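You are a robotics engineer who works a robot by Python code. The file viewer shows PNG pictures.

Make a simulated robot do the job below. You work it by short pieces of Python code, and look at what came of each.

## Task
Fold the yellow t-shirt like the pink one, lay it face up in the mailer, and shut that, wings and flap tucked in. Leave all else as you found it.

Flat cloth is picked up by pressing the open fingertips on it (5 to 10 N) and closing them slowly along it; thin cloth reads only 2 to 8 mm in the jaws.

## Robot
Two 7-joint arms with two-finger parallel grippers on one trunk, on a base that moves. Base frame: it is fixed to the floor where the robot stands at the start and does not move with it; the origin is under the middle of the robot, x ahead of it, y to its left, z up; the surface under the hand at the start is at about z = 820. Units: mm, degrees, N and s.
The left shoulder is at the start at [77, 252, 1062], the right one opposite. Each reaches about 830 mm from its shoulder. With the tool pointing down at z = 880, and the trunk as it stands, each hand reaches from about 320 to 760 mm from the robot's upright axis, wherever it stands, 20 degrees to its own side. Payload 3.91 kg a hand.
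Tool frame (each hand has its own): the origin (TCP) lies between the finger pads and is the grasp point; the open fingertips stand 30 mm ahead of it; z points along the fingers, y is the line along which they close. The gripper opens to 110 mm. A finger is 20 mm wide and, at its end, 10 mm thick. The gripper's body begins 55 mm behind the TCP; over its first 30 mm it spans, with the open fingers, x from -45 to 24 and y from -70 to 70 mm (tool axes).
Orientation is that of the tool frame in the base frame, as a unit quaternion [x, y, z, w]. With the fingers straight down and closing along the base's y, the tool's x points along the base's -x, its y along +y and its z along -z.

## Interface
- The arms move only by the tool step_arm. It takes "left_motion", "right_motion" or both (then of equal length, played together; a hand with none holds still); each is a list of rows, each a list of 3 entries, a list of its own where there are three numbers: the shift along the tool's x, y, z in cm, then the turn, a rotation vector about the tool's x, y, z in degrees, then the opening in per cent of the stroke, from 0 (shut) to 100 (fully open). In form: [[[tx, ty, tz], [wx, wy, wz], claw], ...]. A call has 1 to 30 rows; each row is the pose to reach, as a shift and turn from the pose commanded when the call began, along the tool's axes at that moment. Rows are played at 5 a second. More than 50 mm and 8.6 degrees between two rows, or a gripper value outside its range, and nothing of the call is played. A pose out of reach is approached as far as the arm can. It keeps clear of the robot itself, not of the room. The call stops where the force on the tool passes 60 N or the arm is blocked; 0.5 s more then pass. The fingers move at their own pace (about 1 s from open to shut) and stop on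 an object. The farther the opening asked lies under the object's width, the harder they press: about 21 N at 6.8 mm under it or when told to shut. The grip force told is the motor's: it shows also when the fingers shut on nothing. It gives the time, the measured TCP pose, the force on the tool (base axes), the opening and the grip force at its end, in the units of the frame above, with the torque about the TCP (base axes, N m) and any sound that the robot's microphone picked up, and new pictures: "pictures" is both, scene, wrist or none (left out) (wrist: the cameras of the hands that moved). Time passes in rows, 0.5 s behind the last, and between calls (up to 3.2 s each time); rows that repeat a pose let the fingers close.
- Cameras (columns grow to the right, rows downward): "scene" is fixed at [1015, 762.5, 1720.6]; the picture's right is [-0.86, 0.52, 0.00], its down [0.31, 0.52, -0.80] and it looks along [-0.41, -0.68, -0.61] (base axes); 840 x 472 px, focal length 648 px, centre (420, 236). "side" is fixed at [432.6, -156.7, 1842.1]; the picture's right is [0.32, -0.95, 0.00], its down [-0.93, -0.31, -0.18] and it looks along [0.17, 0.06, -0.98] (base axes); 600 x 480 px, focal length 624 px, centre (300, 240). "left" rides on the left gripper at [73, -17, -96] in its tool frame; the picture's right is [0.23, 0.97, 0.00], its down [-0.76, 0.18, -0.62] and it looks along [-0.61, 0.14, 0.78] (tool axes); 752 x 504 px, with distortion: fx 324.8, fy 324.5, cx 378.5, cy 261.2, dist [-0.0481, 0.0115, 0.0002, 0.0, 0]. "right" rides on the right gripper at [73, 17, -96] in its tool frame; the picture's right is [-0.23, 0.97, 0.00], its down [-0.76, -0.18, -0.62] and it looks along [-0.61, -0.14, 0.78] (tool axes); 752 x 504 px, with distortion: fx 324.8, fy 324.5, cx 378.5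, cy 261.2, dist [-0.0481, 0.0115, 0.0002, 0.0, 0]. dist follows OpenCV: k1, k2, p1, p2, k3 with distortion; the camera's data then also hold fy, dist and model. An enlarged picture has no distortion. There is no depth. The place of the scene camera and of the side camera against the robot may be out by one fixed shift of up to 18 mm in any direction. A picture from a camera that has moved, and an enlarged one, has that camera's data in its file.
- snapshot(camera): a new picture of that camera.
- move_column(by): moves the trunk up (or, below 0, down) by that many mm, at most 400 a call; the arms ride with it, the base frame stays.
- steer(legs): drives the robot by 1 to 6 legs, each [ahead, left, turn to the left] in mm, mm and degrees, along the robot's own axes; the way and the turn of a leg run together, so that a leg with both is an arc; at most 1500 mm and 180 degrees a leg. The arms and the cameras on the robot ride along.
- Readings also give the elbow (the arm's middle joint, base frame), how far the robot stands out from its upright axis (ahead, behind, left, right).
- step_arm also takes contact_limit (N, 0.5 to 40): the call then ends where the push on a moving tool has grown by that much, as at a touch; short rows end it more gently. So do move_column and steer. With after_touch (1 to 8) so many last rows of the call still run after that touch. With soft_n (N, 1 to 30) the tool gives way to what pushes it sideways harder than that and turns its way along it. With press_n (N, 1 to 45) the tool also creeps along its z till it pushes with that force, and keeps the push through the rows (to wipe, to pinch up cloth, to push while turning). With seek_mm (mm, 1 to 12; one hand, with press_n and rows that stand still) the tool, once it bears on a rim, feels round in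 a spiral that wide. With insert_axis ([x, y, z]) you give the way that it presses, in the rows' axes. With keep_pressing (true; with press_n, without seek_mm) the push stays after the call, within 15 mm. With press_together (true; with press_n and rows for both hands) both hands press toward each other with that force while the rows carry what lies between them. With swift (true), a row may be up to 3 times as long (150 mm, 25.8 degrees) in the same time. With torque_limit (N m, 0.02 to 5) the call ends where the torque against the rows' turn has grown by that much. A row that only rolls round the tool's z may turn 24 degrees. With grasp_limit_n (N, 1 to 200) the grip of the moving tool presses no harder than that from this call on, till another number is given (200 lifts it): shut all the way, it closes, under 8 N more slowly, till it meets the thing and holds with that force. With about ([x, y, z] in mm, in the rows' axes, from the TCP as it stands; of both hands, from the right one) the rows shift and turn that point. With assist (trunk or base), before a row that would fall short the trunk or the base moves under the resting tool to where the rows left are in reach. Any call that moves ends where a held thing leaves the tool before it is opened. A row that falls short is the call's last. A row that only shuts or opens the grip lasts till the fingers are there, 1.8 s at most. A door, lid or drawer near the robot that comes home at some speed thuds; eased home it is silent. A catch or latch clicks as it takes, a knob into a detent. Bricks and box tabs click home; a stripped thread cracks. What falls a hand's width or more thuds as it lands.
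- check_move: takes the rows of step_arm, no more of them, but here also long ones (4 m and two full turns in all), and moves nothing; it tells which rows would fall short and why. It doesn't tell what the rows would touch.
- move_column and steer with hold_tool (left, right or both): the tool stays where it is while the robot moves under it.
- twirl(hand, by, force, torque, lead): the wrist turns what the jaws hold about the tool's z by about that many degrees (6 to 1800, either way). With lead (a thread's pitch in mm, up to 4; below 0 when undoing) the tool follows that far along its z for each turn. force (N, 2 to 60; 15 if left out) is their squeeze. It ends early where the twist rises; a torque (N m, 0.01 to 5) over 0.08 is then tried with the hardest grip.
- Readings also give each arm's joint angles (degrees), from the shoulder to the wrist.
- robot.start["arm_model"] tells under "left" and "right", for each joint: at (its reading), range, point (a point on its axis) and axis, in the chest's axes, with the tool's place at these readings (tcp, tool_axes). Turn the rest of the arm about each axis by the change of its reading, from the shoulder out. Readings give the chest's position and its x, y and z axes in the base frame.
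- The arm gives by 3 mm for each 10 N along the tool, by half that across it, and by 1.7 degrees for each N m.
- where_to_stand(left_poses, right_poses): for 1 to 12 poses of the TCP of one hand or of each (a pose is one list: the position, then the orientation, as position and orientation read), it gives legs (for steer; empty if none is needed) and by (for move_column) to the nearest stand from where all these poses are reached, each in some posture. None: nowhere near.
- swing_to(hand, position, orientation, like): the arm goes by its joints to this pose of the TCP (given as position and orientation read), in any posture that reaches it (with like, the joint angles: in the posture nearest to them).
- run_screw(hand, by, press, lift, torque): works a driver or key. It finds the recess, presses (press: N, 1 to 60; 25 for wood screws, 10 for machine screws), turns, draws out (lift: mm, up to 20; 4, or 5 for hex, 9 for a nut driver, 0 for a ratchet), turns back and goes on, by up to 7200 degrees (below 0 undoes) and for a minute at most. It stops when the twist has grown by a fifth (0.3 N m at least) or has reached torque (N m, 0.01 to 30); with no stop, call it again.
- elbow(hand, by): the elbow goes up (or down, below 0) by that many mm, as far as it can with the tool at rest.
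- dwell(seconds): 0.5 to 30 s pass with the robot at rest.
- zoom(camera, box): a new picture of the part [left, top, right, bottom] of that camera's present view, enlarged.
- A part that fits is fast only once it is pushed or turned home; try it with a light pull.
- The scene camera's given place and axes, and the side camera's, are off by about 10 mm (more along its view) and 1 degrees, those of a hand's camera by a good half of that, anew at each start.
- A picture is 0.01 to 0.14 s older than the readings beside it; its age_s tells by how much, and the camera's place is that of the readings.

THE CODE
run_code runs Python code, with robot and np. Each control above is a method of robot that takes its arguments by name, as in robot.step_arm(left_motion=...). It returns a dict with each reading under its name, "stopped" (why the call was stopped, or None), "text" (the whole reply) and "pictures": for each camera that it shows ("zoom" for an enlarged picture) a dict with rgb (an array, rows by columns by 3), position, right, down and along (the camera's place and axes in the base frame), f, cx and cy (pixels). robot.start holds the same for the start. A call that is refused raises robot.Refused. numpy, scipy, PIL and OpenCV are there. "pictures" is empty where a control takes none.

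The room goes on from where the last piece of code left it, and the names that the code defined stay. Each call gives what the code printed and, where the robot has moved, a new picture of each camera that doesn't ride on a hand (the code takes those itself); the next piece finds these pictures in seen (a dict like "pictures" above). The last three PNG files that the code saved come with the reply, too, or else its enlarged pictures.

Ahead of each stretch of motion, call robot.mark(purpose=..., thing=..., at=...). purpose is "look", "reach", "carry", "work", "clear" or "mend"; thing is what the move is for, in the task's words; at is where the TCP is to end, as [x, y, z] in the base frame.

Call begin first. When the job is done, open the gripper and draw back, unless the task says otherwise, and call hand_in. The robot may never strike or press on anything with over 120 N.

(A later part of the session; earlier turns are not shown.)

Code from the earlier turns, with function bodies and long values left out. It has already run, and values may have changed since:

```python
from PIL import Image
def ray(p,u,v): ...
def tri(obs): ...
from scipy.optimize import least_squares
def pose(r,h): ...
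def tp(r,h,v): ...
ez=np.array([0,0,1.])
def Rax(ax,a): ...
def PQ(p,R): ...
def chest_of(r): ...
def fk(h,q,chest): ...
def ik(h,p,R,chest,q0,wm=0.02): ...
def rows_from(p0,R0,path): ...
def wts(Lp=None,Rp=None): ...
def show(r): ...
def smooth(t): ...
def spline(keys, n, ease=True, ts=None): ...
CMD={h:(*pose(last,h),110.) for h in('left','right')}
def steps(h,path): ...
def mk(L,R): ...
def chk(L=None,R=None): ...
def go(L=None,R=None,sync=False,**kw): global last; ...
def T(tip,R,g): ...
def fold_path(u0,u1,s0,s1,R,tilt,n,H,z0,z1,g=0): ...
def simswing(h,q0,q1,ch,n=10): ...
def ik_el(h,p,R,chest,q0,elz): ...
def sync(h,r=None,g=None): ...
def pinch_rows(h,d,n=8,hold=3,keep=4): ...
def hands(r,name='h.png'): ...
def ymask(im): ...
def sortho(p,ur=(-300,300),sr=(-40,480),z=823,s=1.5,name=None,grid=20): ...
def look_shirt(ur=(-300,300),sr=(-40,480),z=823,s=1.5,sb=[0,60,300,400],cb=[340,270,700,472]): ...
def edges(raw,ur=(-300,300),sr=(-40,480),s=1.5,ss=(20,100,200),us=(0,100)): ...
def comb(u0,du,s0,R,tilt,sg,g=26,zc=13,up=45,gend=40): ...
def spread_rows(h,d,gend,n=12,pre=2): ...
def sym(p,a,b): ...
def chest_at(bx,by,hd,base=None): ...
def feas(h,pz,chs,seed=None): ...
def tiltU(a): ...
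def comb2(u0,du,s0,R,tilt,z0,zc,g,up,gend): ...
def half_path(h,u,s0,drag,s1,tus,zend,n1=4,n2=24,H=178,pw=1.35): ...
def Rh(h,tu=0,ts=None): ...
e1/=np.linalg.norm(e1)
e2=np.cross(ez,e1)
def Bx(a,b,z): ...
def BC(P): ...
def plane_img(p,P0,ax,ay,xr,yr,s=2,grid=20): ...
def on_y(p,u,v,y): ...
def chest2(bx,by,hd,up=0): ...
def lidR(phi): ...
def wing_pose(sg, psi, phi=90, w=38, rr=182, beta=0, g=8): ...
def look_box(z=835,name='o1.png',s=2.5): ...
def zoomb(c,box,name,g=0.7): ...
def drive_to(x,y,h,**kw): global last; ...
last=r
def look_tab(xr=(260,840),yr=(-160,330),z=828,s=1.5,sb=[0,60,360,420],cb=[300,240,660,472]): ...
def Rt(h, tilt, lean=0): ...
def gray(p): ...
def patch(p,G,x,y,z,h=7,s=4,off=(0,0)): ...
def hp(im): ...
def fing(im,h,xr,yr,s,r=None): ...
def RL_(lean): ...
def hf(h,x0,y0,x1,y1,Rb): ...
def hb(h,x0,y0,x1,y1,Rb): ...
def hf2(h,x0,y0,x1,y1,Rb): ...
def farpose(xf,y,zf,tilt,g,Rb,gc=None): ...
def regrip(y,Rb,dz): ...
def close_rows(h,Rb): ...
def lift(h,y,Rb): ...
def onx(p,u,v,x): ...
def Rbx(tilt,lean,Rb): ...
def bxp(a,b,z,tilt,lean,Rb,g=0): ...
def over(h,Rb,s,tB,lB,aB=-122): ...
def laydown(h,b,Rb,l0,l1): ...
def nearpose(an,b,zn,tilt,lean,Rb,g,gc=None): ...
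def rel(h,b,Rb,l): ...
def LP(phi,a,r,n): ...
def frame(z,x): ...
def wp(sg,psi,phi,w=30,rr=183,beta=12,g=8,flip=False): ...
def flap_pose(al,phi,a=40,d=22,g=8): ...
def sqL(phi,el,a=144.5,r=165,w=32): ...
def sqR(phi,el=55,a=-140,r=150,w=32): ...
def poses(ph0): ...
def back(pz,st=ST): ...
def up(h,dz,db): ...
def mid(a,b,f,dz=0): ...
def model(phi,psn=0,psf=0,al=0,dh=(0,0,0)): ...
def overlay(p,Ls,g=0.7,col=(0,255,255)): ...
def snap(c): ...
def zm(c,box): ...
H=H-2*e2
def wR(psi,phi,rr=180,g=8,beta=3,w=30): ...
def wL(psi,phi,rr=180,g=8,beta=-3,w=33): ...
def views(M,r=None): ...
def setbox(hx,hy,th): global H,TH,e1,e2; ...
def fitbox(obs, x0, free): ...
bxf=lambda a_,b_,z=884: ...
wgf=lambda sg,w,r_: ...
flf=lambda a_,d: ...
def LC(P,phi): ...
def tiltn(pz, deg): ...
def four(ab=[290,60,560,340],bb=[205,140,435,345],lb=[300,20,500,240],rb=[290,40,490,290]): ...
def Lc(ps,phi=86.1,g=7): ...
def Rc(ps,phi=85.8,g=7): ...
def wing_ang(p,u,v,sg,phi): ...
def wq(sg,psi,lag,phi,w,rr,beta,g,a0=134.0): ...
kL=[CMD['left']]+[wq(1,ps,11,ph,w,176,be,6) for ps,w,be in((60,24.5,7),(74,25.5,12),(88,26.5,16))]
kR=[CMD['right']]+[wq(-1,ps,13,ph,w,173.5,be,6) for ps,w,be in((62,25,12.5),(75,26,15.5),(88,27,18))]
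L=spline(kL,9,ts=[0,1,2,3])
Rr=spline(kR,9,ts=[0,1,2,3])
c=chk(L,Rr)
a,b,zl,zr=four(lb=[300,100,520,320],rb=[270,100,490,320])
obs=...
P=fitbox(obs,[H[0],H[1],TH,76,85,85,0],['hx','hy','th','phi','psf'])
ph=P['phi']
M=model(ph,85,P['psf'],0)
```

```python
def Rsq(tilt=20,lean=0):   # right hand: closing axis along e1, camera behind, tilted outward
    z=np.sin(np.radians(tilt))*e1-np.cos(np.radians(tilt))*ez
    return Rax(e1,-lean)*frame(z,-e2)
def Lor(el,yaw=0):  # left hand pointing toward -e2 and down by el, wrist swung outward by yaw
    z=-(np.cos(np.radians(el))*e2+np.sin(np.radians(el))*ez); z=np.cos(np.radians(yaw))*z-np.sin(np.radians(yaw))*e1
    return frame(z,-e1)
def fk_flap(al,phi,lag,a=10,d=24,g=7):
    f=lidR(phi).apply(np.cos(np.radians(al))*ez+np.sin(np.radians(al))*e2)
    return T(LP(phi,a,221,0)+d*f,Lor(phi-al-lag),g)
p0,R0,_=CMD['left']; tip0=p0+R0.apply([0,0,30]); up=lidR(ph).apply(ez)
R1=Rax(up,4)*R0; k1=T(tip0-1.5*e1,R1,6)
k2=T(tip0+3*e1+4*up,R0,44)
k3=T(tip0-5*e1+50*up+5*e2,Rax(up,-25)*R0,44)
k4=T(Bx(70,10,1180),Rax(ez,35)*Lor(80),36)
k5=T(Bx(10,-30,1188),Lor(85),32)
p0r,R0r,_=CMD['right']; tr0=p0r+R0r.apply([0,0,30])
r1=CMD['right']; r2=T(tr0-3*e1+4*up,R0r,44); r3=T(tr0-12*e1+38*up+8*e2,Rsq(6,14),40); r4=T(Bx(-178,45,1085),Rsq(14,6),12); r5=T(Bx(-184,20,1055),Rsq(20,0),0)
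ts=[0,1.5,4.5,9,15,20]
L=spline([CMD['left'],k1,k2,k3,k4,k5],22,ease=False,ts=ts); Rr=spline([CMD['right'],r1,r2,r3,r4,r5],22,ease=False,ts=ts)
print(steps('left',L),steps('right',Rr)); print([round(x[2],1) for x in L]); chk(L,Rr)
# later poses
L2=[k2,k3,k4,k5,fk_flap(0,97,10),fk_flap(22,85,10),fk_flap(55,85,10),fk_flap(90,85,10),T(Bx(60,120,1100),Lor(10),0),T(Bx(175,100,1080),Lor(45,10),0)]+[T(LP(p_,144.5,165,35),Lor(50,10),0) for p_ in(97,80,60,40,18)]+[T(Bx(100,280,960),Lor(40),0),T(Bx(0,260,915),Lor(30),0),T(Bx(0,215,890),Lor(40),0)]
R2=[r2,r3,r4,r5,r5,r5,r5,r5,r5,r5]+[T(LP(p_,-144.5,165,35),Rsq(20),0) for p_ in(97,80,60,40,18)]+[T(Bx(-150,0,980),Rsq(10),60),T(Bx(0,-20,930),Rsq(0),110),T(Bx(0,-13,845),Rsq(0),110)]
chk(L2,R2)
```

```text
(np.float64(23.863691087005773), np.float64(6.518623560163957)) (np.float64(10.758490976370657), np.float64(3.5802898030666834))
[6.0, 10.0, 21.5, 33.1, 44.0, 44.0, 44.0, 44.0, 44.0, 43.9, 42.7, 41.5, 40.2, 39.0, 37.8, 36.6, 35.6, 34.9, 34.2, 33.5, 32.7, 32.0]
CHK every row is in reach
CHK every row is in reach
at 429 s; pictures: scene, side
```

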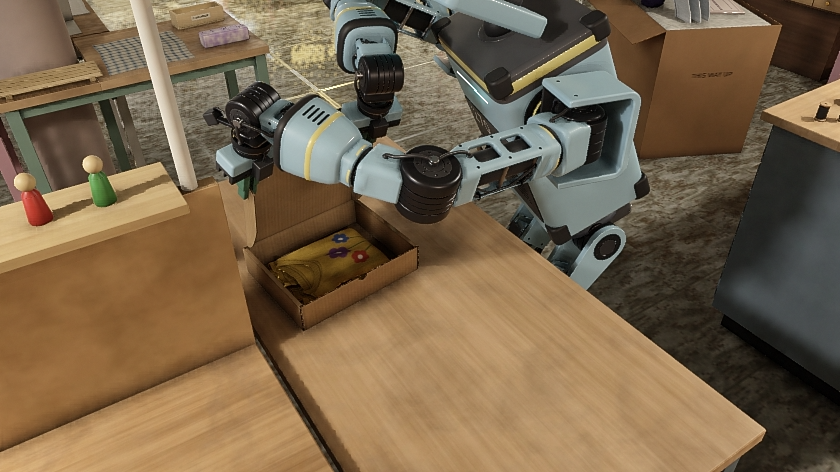

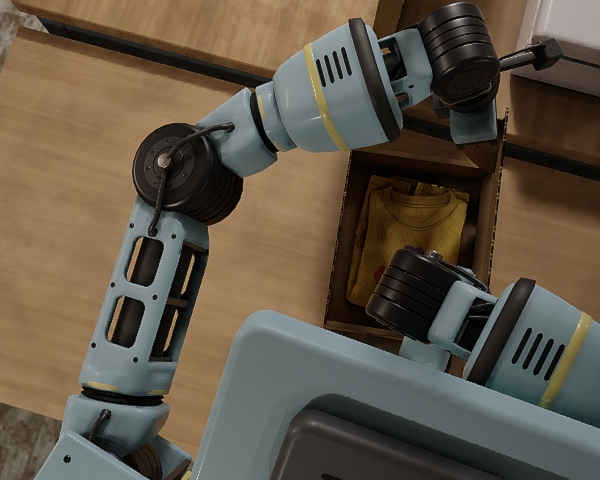

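```python
k4=T(Bx(70,15,1186),Rax(ez,35)*Lor(80),44); k5=T(Bx(10,-30,1188),Lor(85),44)
ts=[0,2,5,9,15,21]
L=spline([CMD['left'],k1,k2,k3,k4,k5],21,ease=False,ts=ts); Rr=spline([CMD['right'],r1,r2,r3,r4,r5],21,ease=False,ts=ts)
setg=lambda path,gs:[(p[0],p[1],float(g)) for p,g in zip(path,list(gs)+[gs[-1]]*(len(path)-len(gs)))]
L=setg(L,[6,6,18,31,44]); Rr=setg(Rr,[6,6,18,31,44,44,44,44,44,44,44,33,22,11,0])
print(steps('left',L),steps('right',Rr))
c=chk(L,Rr)
if 'every row' in c['text']:
    robot.mark(purpose='reach',thing='flap of the mailer',at=[float(x) for x in L[-1][0]])
    r=go(L,Rr)
    M=model(97,66,66,0); pl,pr,a,b=views(M)
```

```text
(np.float64(26.323859272899533), np.float64(7.170485916180355)) (np.float64(12.761932893253826), np.float64(4.430608631295018))
CHK every row is in reach
left [ 664.2 -397.2 1217.2] [-0.081  0.996 -0.046  0.002] F [1.0, 0.3, -0.2] T [-0.02, 0.01, -0.04] w 44.1 g 0.2 q [ 134.   -8.  -73.   40.   94. -109.   74.] el [ 511. -143. 1281.]
right [ 452.  -378.1 1084.7] [ 0.747 -0.642  0.116 -0.129] F [-0.4, 0.0, 0.2] T [-0.04, 0.01, -0.01] w 0.2 g 16.0 q [141.  31. -94. 135.  93. -79.  -6.] el [ 358. -691. 1297.]
t 433.4 stopped None base [124.8, -239.1, -12.3] chest [160.5, -243.6, 1171.7] [0.8924, -0.194, -0.4075] trunk [-423.0, 91.0] out [611.0, 280.0, 314.0, 459.0]
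  | left joints allow a turn about the tool's z of: [240.0, -100.0] / right joints allow a turn about the tool's z of: [180.0, -160.0]
  err left [ 2.   0.9 -0.7] 0.6
  err right [-1.1  4.6  1.5] 0.5
at 433 s; pictures: scene, side, h.png, z1.png
```

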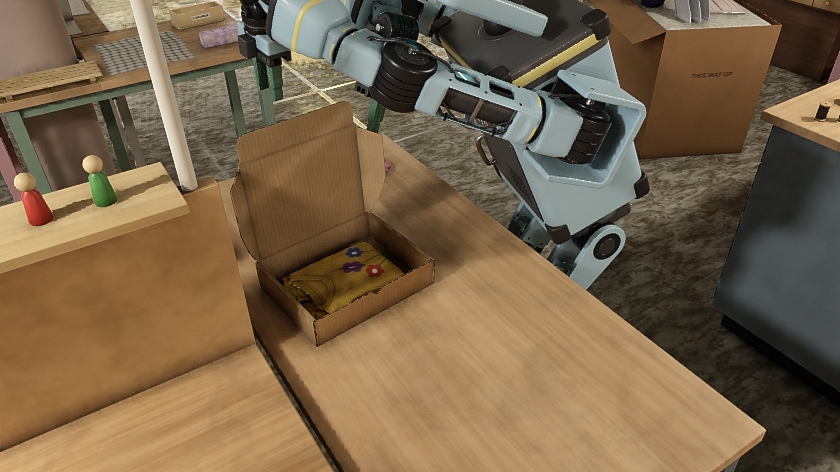

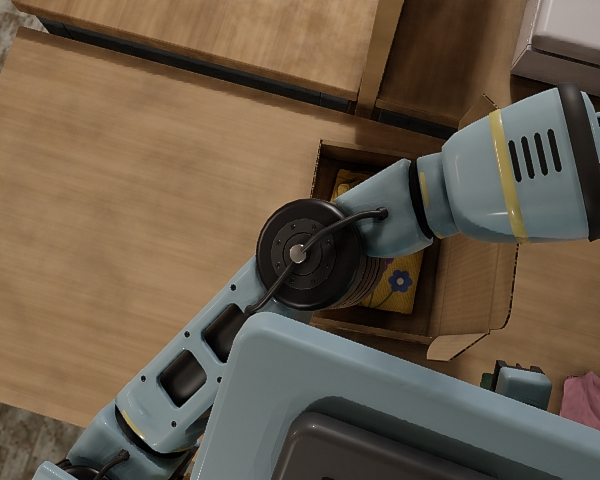

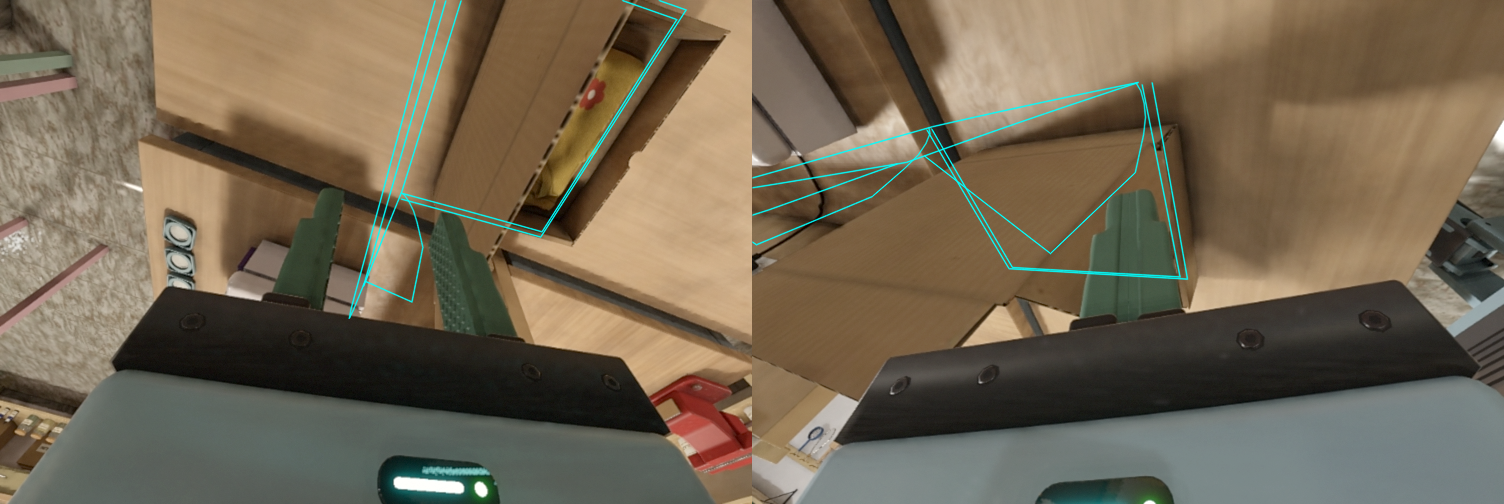

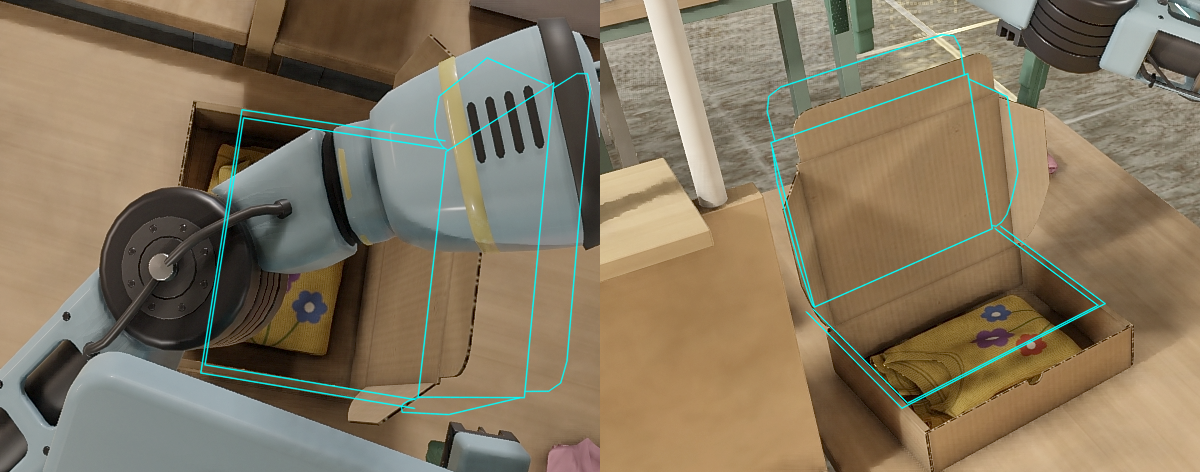

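```python
a,b,zl,zr=four(ab=[290,70,590,390],bb=[205,90,455,360],lb=[400,0,752,280],rb=[150,90,490,400])
```

```text
at 433 s; pictures: z1.png, z2.png, h.png
```

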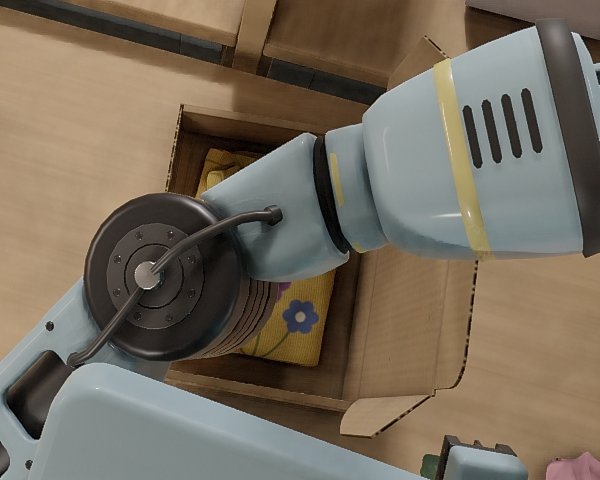

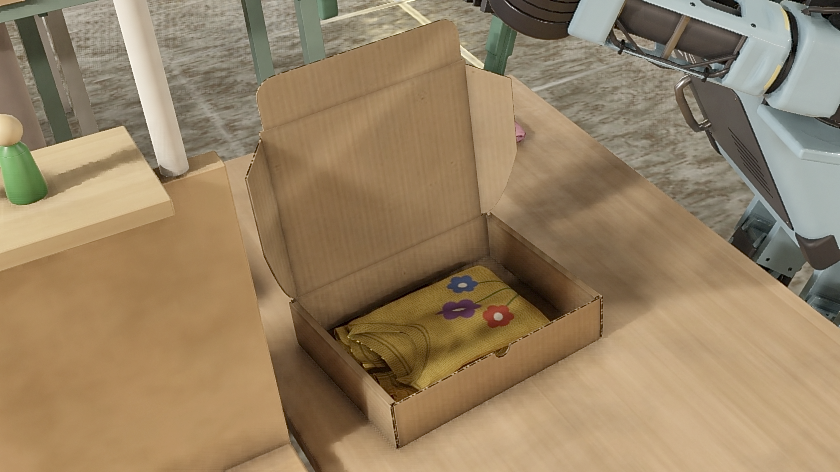

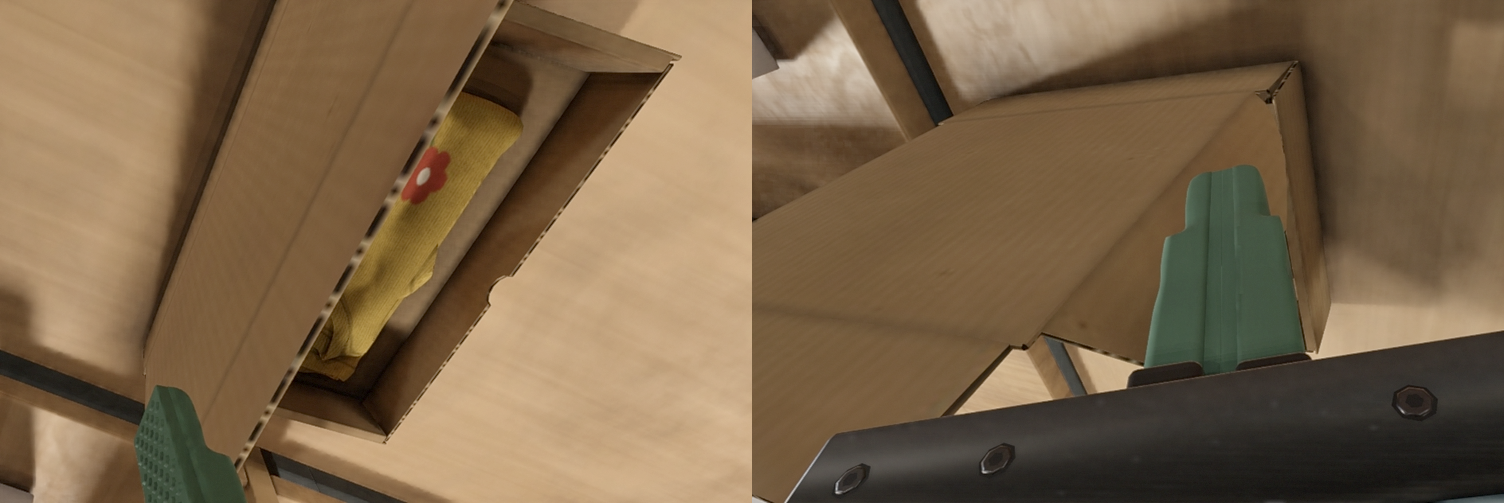

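```python
obs=[(b,394,404,bxf(145,225)),(b,601,296,bxf(-145,225)),(b,487,214,bxf(-136,2)),(b,296,300,bxf(136,2)),(a,181,104,bxf(145,225)),(zl,680,57,bxf(-145,225)),(zl,387,442,bxf(145,225)),
(b,246,177,wgf(1,54,196)),(b,512,79,wgf(-1,54,196)),(b,466,64,wgf(-1,0,214)),(b,261,139,wgf(1,0,214)),(a,426,36,wgf(1,54,196)),(a,372,437,wgf(-1,54,196)),(a,432,397,wgf(-1,0,214)),(zr,291,334,wgf(-1,0,214)),(zr,258,346,flf(-128,0)),(zr,506,92,bxf(-134,0)),(b,443,19,flf(-106,58)),(b,275,76,flf(106,58))]
P=fitbox(obs,[H[0],H[1]+45,TH,90,55,55,0],['hx','hy','th','phi','psf','psn','al']); ph=P['phi']
M=model(ph,P['psn'],P['psf'],P['al'])
Image.fromarray(np.hstack([overlay(zl,M),overlay(zr,M)])).save('h.png'); Image.fromarray(overlay(b,M)).save('z2.png'); Image.fromarray(overlay(a,M)).save('z1.png')
for h in('left','right'): print(h,LC(tp(last,h,[0,0,30]),ph).round(1))
c0=np.array([659.9,-374.4])+113*np.array([-np.sin(np.radians(13.9)),np.cos(np.radians(13.9))]); print('centre shift',Bx(0,113,0)[:2]-c0)
```

```text
{'hx': 638.7, 'hy': -319.4, 'th': 8.4, 'phi': 94.0, 'psn': 45.8, 'psf': 42.7, 'al': 4.7} [4.  1.7 2.1 1.9 0.7 4.1 3.1 0.6 2.1 1.  2.1 2.5 1.2 0.1 2.  1.1 1.6 0.3
 0.4]
left [ 13.8 308.4 -62. ]
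right [-183.   174.3  -18.9]
centre shift [-10.51373391  57.08372108]
at 433 s; pictures: h.png, z2.png, z1.png
```

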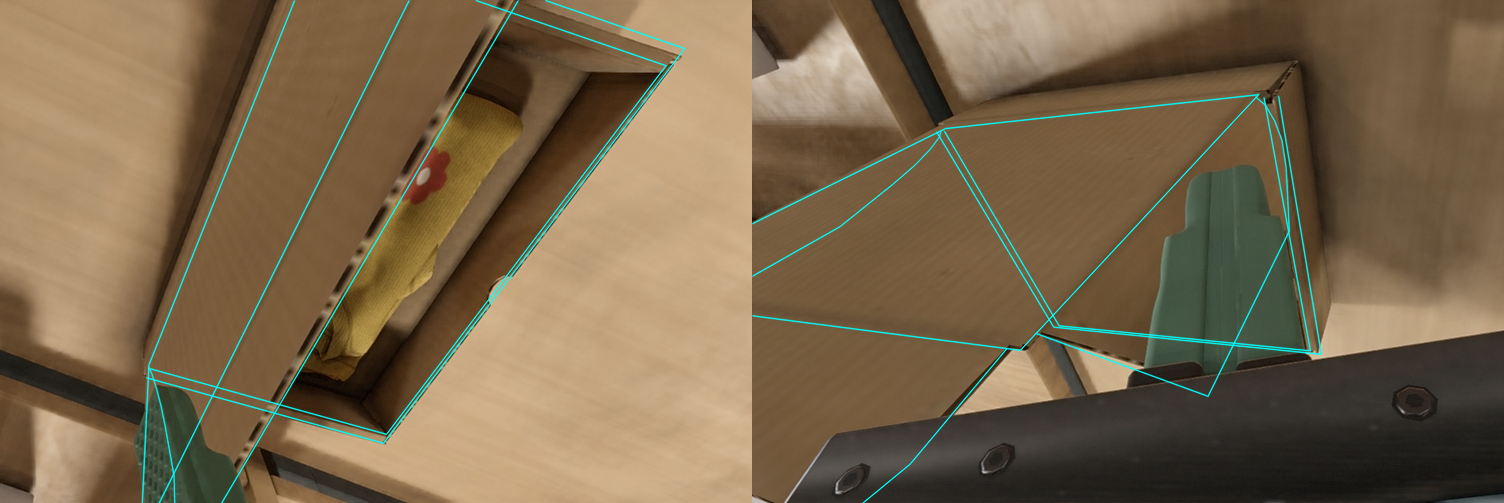

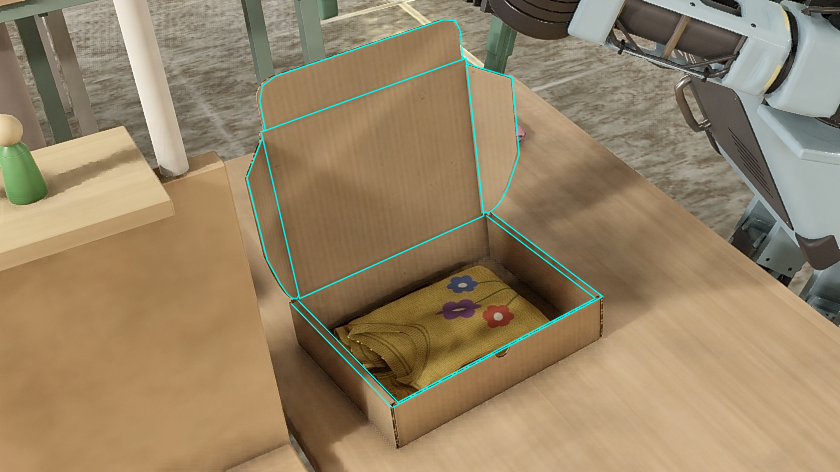

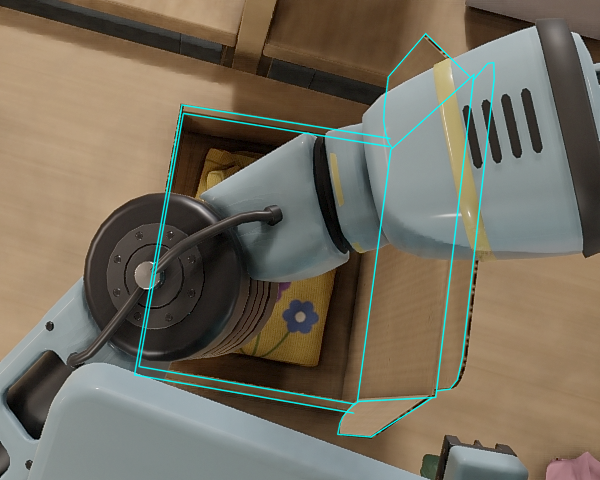

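```python
C0=LP(ph,0,221,0)
def fq(thf,lag,g,back=0,d=15,off=0,C=None):
    C=C0 if C is None else C
    f=np.cos(np.radians(thf))*e2+np.sin(np.radians(thf))*ez; m=np.sin(np.radians(thf))*e2-np.cos(np.radians(thf))*ez
    return T(C-back*e2+d*f-off*m,Lor(thf-lag),g)
keys=[CMD['left'],T(LP(ph,6,303,-25),Lor(85.5),44),fq(90.5,4,44,d=74),fq(90.5,4,24,d=40),fq(90.5,4,7,d=15)]
L=spline(keys,11,ease=False,ts=[0,2.2,4.6,7.3,11]); L=setg(L,[44,44,44,44,44,44,34,22,12,7,7])
n=16; t=np.arange(1,n+1)/n; t=0.65*t+0.35*smooth(t)
L+=[fq(90.5-103.5*x,4+4*min(1,x*3),7,back=14*smooth(np.array(x)),off=2*min(1,3*x)) for x in t]
Rr=spline([CMD['right'],T(LP(ph,-194,172,2),Rsq(20),0),T(LP(ph,-196,168,22),Rsq(20),0)],8); Rr+= [Rr[-1]]*(len(L)-len(Rr))
print(len(L),steps('left',L),steps('right',Rr))
def run_on(L,Rr=None,**kw):
    # plays a path; after a 'left the tool' stop with the thing still there the caller decides
    return go(L,Rr,**kw)
c=chk(L,Rr)
if 'every row' in c['text']:
    robot.mark(purpose='work',thing='flap of the mailer',at=[float(x) for x in L[-1][0]])
    LF=L; r=go(L,Rr)
    M=model(87,46,43,100,dh=(0,-40,0)); pl,pr,a,b=views(M)
```

```text
27 (np.float64(18.648662265680784), np.float64(7.853088378906247)) (np.float64(6.595165055072173), np.float64(0.1387622634080357))
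CHK every row is in reach
left [ 638.6 -304.8 1091.1] [ 0.044 -0.566  0.821 -0.063] F [-0.2, 0.6, -0.7] T [0.28, 0.04, -0.03] w 8.8 g 6.7 q [ 54.  26. -32. 109. 122. -25.  20.] el [431.  92. 901.]
right [ 434.1 -340.8 1082.1] [ 0.747 -0.643  0.112 -0.128] F [0.2, 0.3, 0.1] T [0.01, 0.01, -0.01] w 0.2 g 16.2 q [143.  23. -92. 135.  95. -78.   2.] el [ 377. -654. 1310.]
t 439.3 stopped None base [124.8, -239.1, -12.3] chest [162.3, -244.3, 1167.8] [0.8886, -0.1932, -0.416] trunk [-423.0, 91.0] out [542.0, 282.0, 458.0, 419.0]
  | left joints allow a turn about the tool's z of: [200.0, -180.0] / right joints allow a turn about the tool's z of: [170.0, -170.0]
  err left [ 1.9  1.1 -1.2] 0.5
  err right [ 1.  -1.4  0.8] 0.5
at 439 s; pictures: scene, side, h.png, z1.png
```

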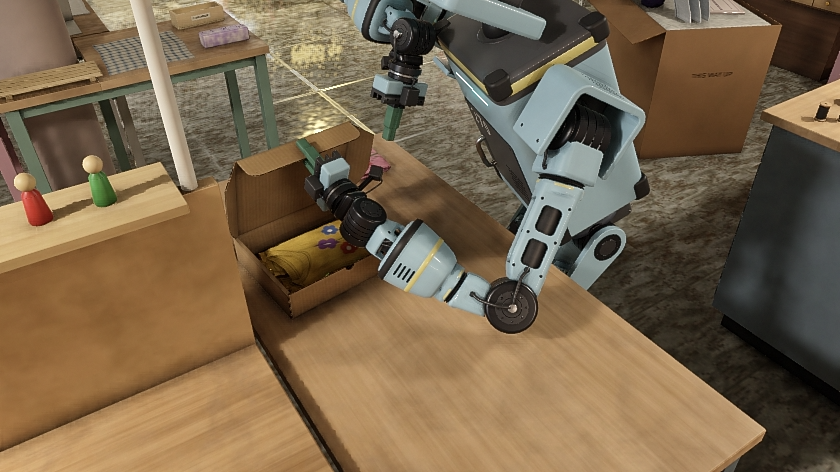

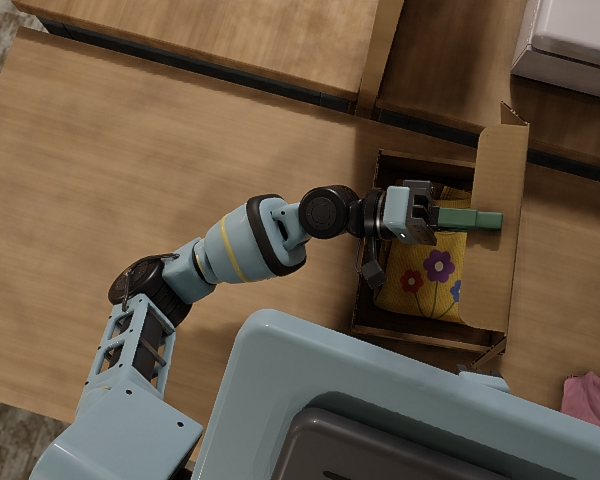

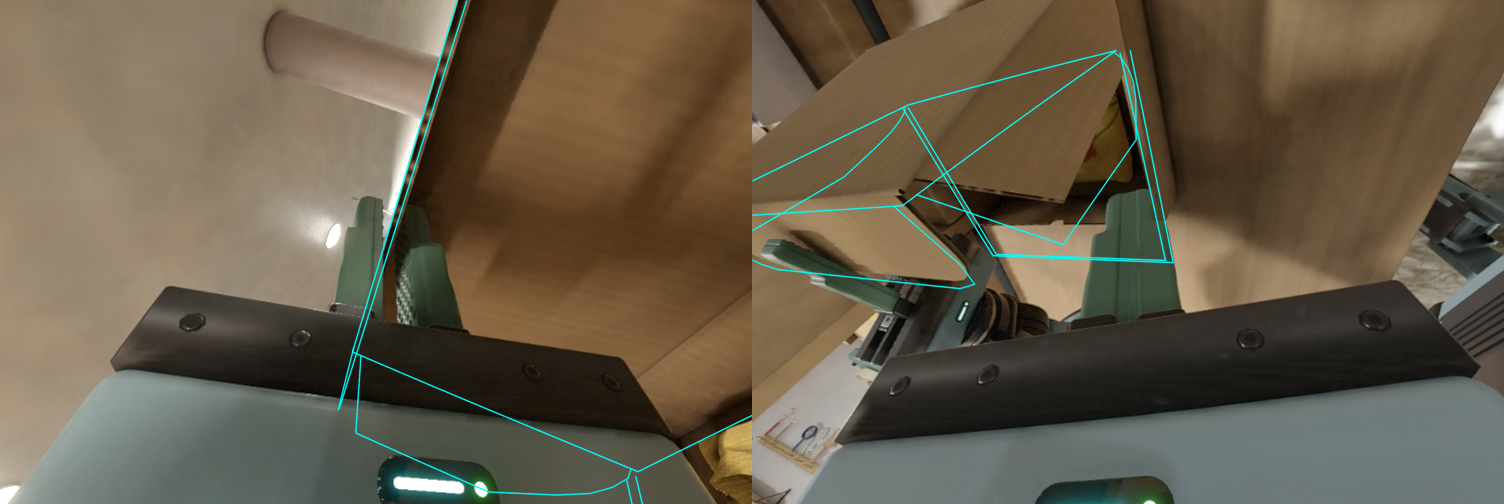

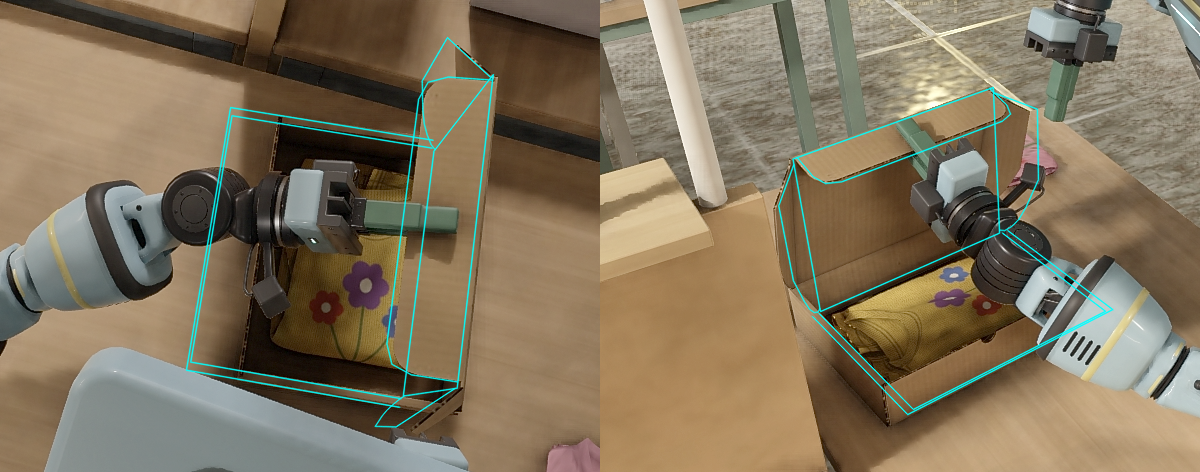

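```python
r=robot.dwell(seconds=2); show(r); last=r
a,b,zl,zr=four(ab=[320,80,580,390],bb=[205,100,435,340],lb=[300,0,752,330],rb=[100,0,460,320])
```

```text
left [ 638.6 -304.8 1091.6] [ 0.045 -0.567  0.82  -0.063] F [0.3, 0.7, 0.8] T [0.21, 0.01, 0.01] w 8.8 g 6.9 q [ 54.  26. -32. 109. 122. -25.  20.] el [432.  89. 903.]
right [ 434.  -340.9 1082.1] [ 0.747 -0.643  0.112 -0.128] F [0.2, -0.2, -0.9] T [-0.01, -0.01, -0.05] w 0.2 g 16.5 q [143.  23. -92. 135.  95. -78.   2.] el [ 377. -654. 1310.]
t 441.3 stopped None base [124.8, -239.1, -12.3] chest [162.2, -244.3, 1167.8] [0.8886, -0.1932, -0.4159] trunk [-423.0, 91.0] out [542.0, 282.0, 458.0, 419.0]
at 441 s; pictures: scene, side, z1.png, z2.png, h.png
```

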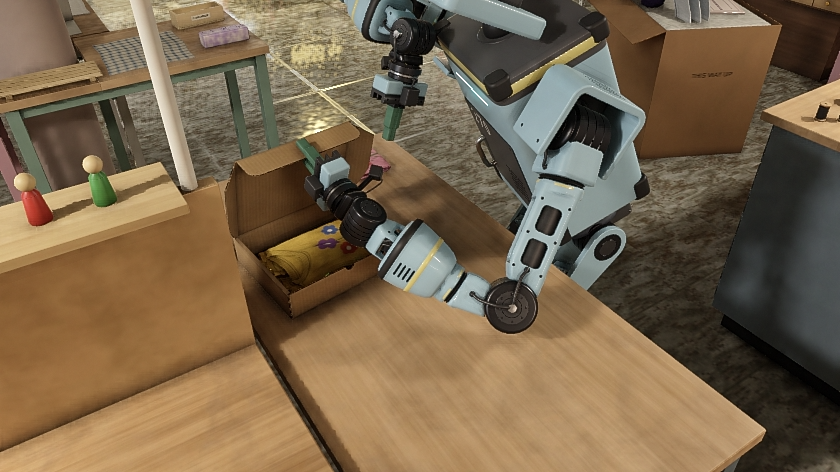

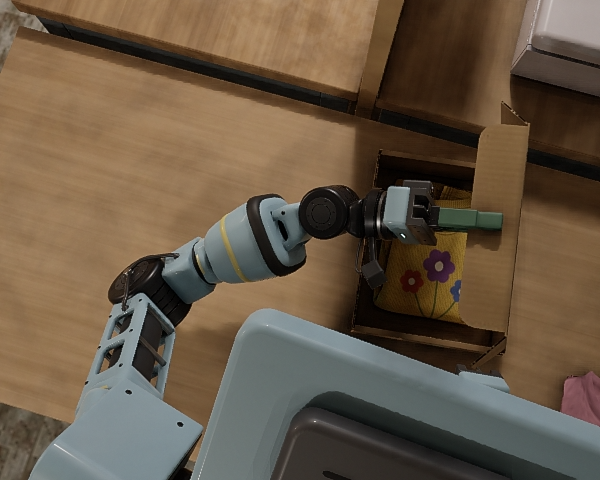

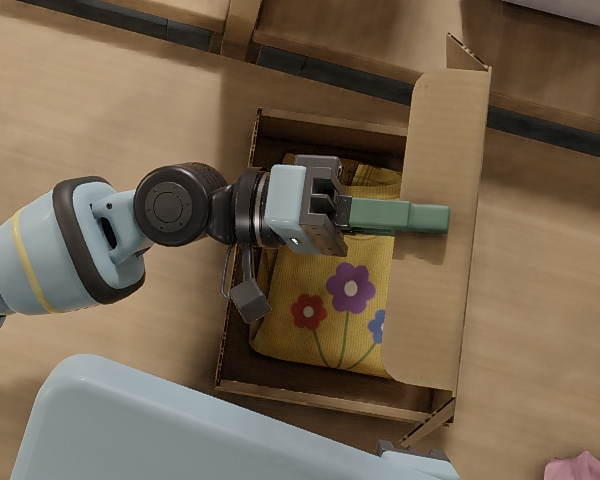

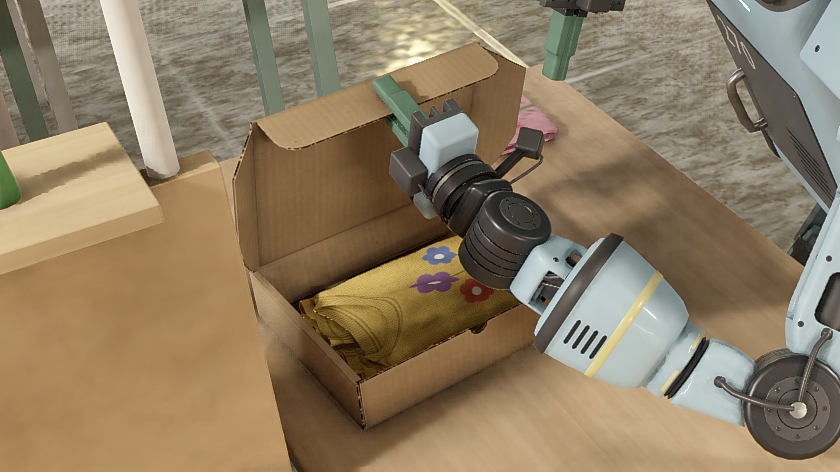

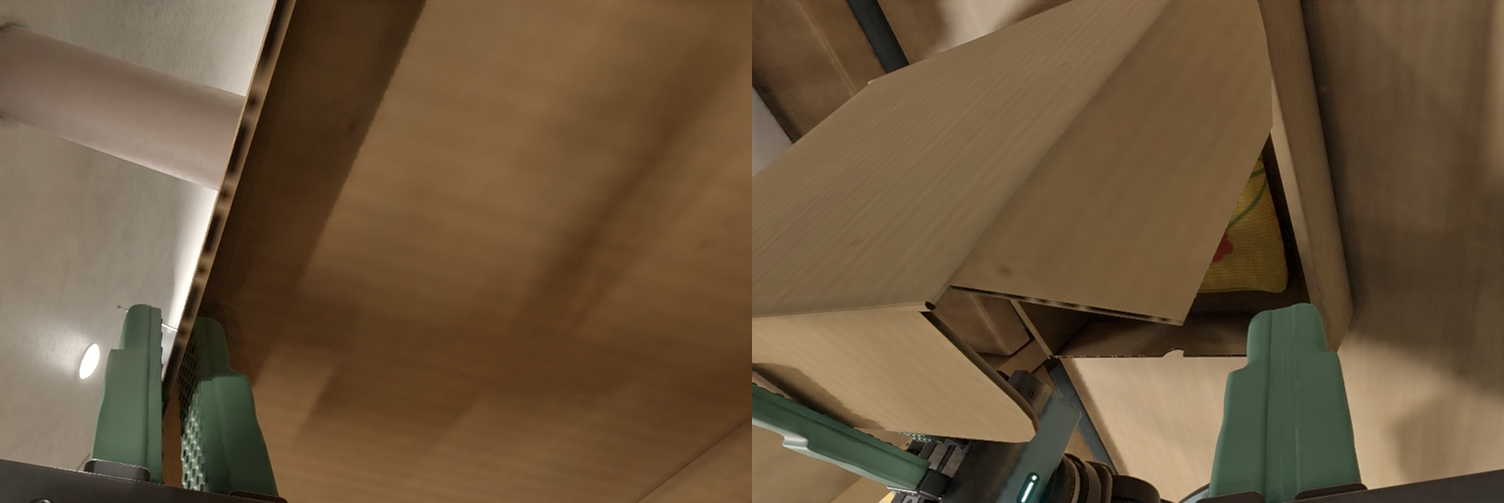

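```python
def fitt(obs,x0,free):
    names=['hx','hy','th','phi','psn','psf','al','tilt']; P=dict(zip(names,x0))
    def res(x):
        P.update(zip(free,x)); setbox(P['hx'],P['hy'],P['th']); o=[]; piv=Bx(0,226,820); Rt=Rax(e1,-P['tilt'])
        for p,u,v,fn in obs:
            X=piv+Rt.apply(fn(P)-piv); d=ray(p,u,v); w=X-p['position']; o+=list(w-d*(w@d))
        return np.array(o)
    s=least_squares(res,[P[k] for k in free]); rr=res(s.x).reshape(-1,3)
    print({k:round(float(v),1) for k,v in P.items()},np.linalg.norm(rr,axis=1).round(1)); return dict(P)
obs=[(b,360,379,bxf(145,225)),(b,364,429,bxf(145,225,820)),(b,251,270,bxf(145,0)),(a,259,108,bxf(145,225)),(a,216,389,bxf(-145,225)),(a,448,422,bxf(-145,0)),
(b,234,177,wgf(1,54,196)),(b,525,68,wgf(-1,54,196)),(b,477,43,flf(-133,0)),(b,254,122,flf(133,0)),(a,448,34,wgf(1,54,196)),(a,491,68,flf(133,0)),(a,456,391,flf(-133,0)),(zr,198,287,wgf(-1,0,214)),(zr,431,323,wgf(-1,54,196)),(zr,168,312,flf(-128,0)),(zr,308,356,bxf(136,223)),(b,300,148,flf(106,58)),(a,383,360,flf(-106,58))]
P=fitt(obs,[650,-410,TH,75,46,43,88,3],['hx','hy','th','phi','psf','psn','al','tilt']); ph=P['phi']
print('centre shift',Bx(0,113,0)[:2]-c0)
```

```text
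{'hx': 653.2, 'hy': -416.5, 'th': 8.7, 'phi': 75.6, 'psn': 45.3, 'psf': 43.7, 'al': 88.2, 'tilt': 1.7} [6.2 1.7 3.  0.4 0.8 5.8 1.9 2.5 5.  1.7 2.1 2.2 5.9 3.5 0.7 4.1 5.6 7.4
 6. ]
centre shift [  3.36230016 -40.08852069]
at 441 s; pictures: none, as the robot has not moved
```

```python
pa=zoomb('side',[320,0,470,150],'z1.png'); pb=zoomb('scene',[140,130,340,370],'z2.png')
```

```text
at 441 s; pictures: z1.png, z2.png
```

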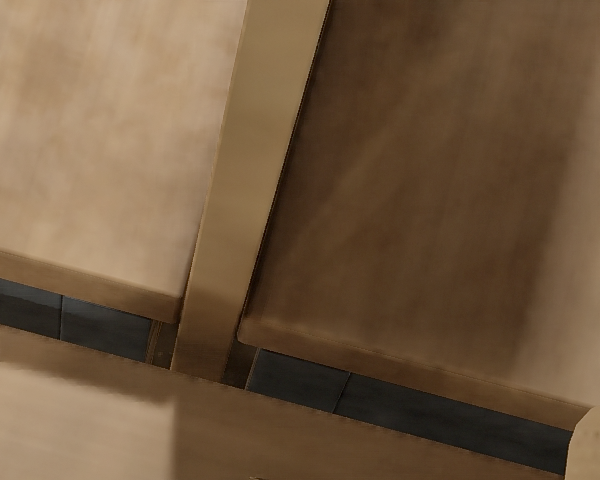

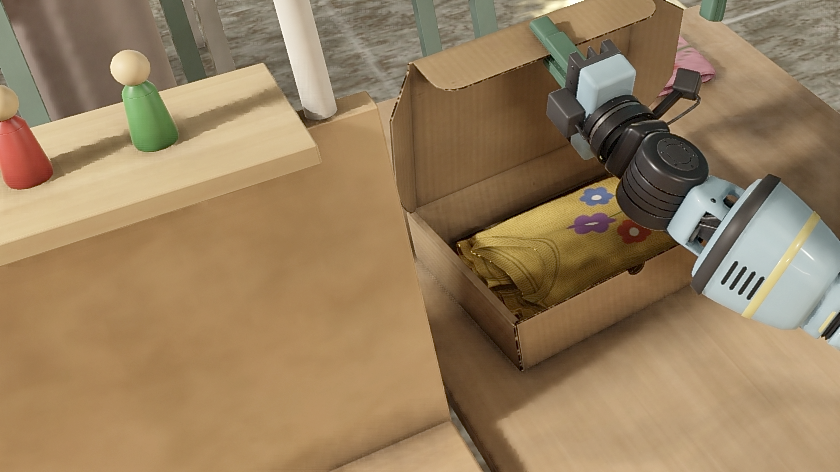

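```python
A_,er=tri([(pa,184,297),(pb,449,419)]); print(A_.round(1),np.round(er,1))
def onz(p,u,v,z): d=ray(p,u,v); return p['position']+d*(z-p['position'][2])/d[2]
print('bottom corners',onz(pa,184,297,820).round(1),onz(pa,243,313,820).round(1), 'scene',onz(pb,449,419,820).round(1),onz(pb,340,468,820).round(1))
d=ray(pb,377,104); s=((A_[:2]-pb['position'][:2])@d[:2])/(d[:2]@d[:2]); top=pb['position']+s*d; print('top',top.round(1))
print('pole foot',onz(pb,318,112,top[2]).round(1),'shelf corner',onz(pb,320,165,top[2]).round(1),onz(pb,263,64,top[2]+20).round(1),'pawn',onz(pb,152,142,top[2]+20).round(1))
print('table edge',onz(pa,20,335,820).round(1),onz(pa,560,475,820).round(1))
```

```text
[ 854.9 -108.2  859.3] [0.1 0.1]
bottom corners [ 872.1 -106.   820. ] [ 873.1 -139.   820. ] scene [ 847.7 -147.5  820. ] [ 956.  -140.2  820. ]
top [ 855.3 -108.3 1205. ]
pole foot [ 897.1 -120.5 1205. ] shelf corner [ 914.7  -49.3 1205. ] [ 919.7 -178.  1225. ] pawn [1012.7 -108.7 1225. ]
table edge [824.2 -28.5 820. ] [ 837.6 -325.1  820. ]
at 441 s; pictures: none, as the robot has not moved
```

```python
tipL=CMD['left'][0]+CMD['left'][1].apply([0,0,30])
Ccur=C0-14*(e2)   # crease point held by the fork
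def fq2(thf,lag,g,back,d=15,off=0): return fq(thf,lag,g,back=back,d=d,off=off,C=Ccur)
print('check',(fq2(-13,8,7,0,off=2)[0]-CMD['left'][0]).round(1))
keys=[CMD['left'],fq2(8,8,7,6,off=2),fq2(30,6,7,17,off=1),fq2(48,2,26,25,d=20),fq2(49,0,34,25,d=74)]
Hn=H+35*e2
def LPn(phi,a_,r_,n_): return LP(phi,a_,r_,n_)+35*e2
keys+=[T(LPn(94,110,283,62),Lor(53),0),T(LPn(94,178,258,44),Lor(55),0),T(LPn(94,192,215,32),Lor(55),0)]
L=spline(keys,23,ease=False,ts=[0,3.4,6.4,9.2,12,16.5,20,23]); L=setg(L,[7,7,7,7,7,7,14,24,34,34,34,34,34,23,12,0])
Rr=spline([CMD['right'],T(LPn(94,-196,180,14),Rsq(20),0)],12); Rr=[CMD['right']]*6+Rr; Rr+=[Rr[-1]]*(len(L)-len(Rr))
print(steps('left',L),steps('right',Rr))
c=chk(L,Rr)
if 'every row' in c['text']:
    robot.mark(purpose='reach',thing='wings of the mailer',at=[float(x) for x in L[-1][0]])
    r=go(L,Rr)
    M=model(94,46,43,45,dh=(0,35,0)); pl,pr,a,b=views(M)
```

```text
check [-0.2 -0.   0. ]
(np.float64(32.239714890905645), np.float64(8.000000000000009)) (np.float64(7.667409010179962), np.float64(0.03391097360477529))
CHK every row is in reach
left [ 834.3 -315.4 1124.9] [-0.077  0.95  -0.303  0.022] F [0.4, -0.5, -0.2] T [0.02, -0.01, -0.01] w 0.0 g 16.6 q [121.   8. -76.  32. 106. -78.  46.] el [ 559.  -53. 1212.]
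right [ 444.  -413.4 1092.7] [ 0.747 -0.643  0.112 -0.128] F [-0.9, -0.4, 0.1] T [-0.02, 0.03, -0.02] w 0.2 g 16.1 q [142.  38. -93. 138.  96. -80. -10.] el [ 328. -727. 1293.]
t 446.3 stopped None base [124.8, -239.1, -12.3] chest [161.1, -243.3, 1171.5] [0.8916, -0.1939, -0.4091] trunk [-423.0, 91.0] out [747.0, 280.0, 342.0, 499.0]
  | left joints allow a turn about the tool's z of: [220.0, -130.0] / right joints allow a turn about the tool's z of: [180.0, -160.0]
  err left [ 1.8  3.7 -0.4] 0.7
  err right [ 0.2 -1.7 -0. ] 0.5
at 446 s; pictures: scene, side, h.png, z1.png
```

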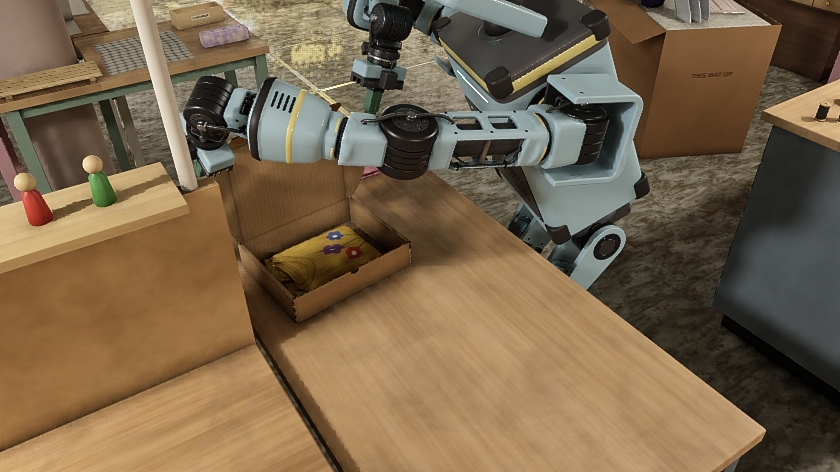

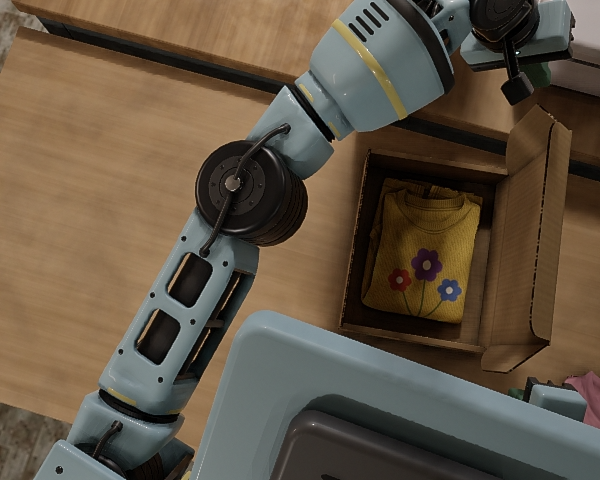

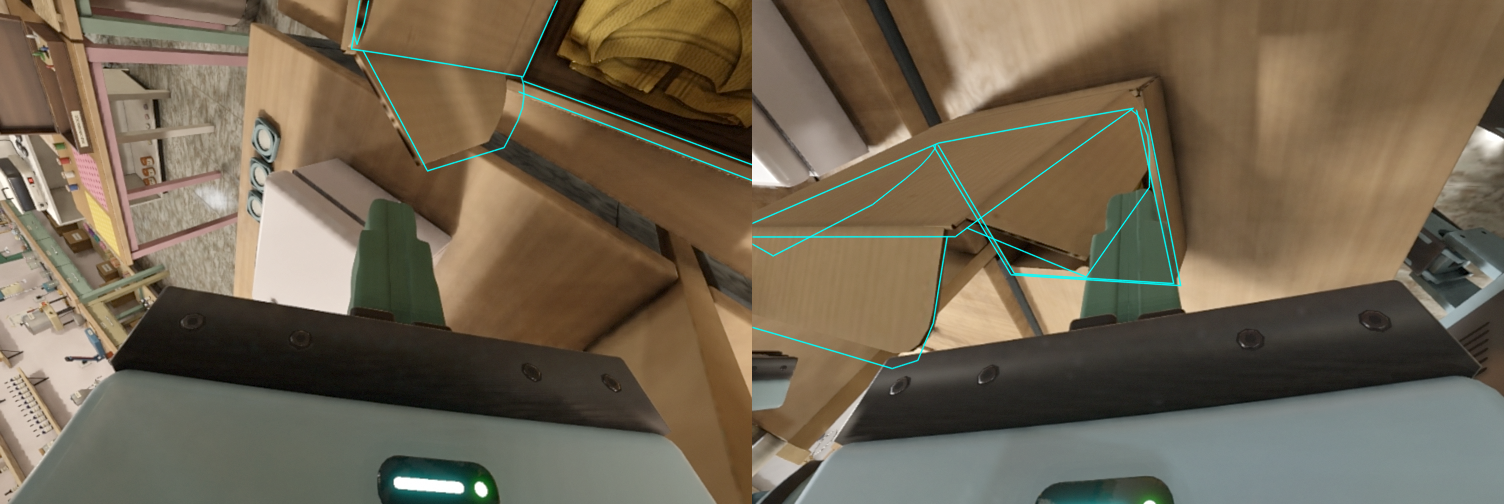

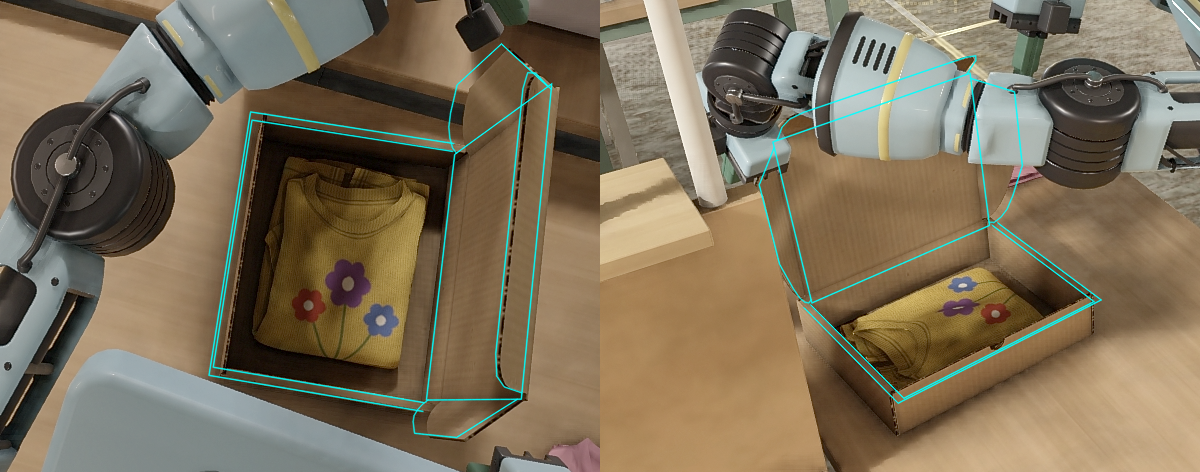

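```python
a,b,zl,zr=four(ab=[310,80,600,390],bb=[205,120,435,340],lb=[320,0,600,200],rb=[150,50,470,380])
```

```text
at 446 s; pictures: z1.png, z2.png, h.png
```

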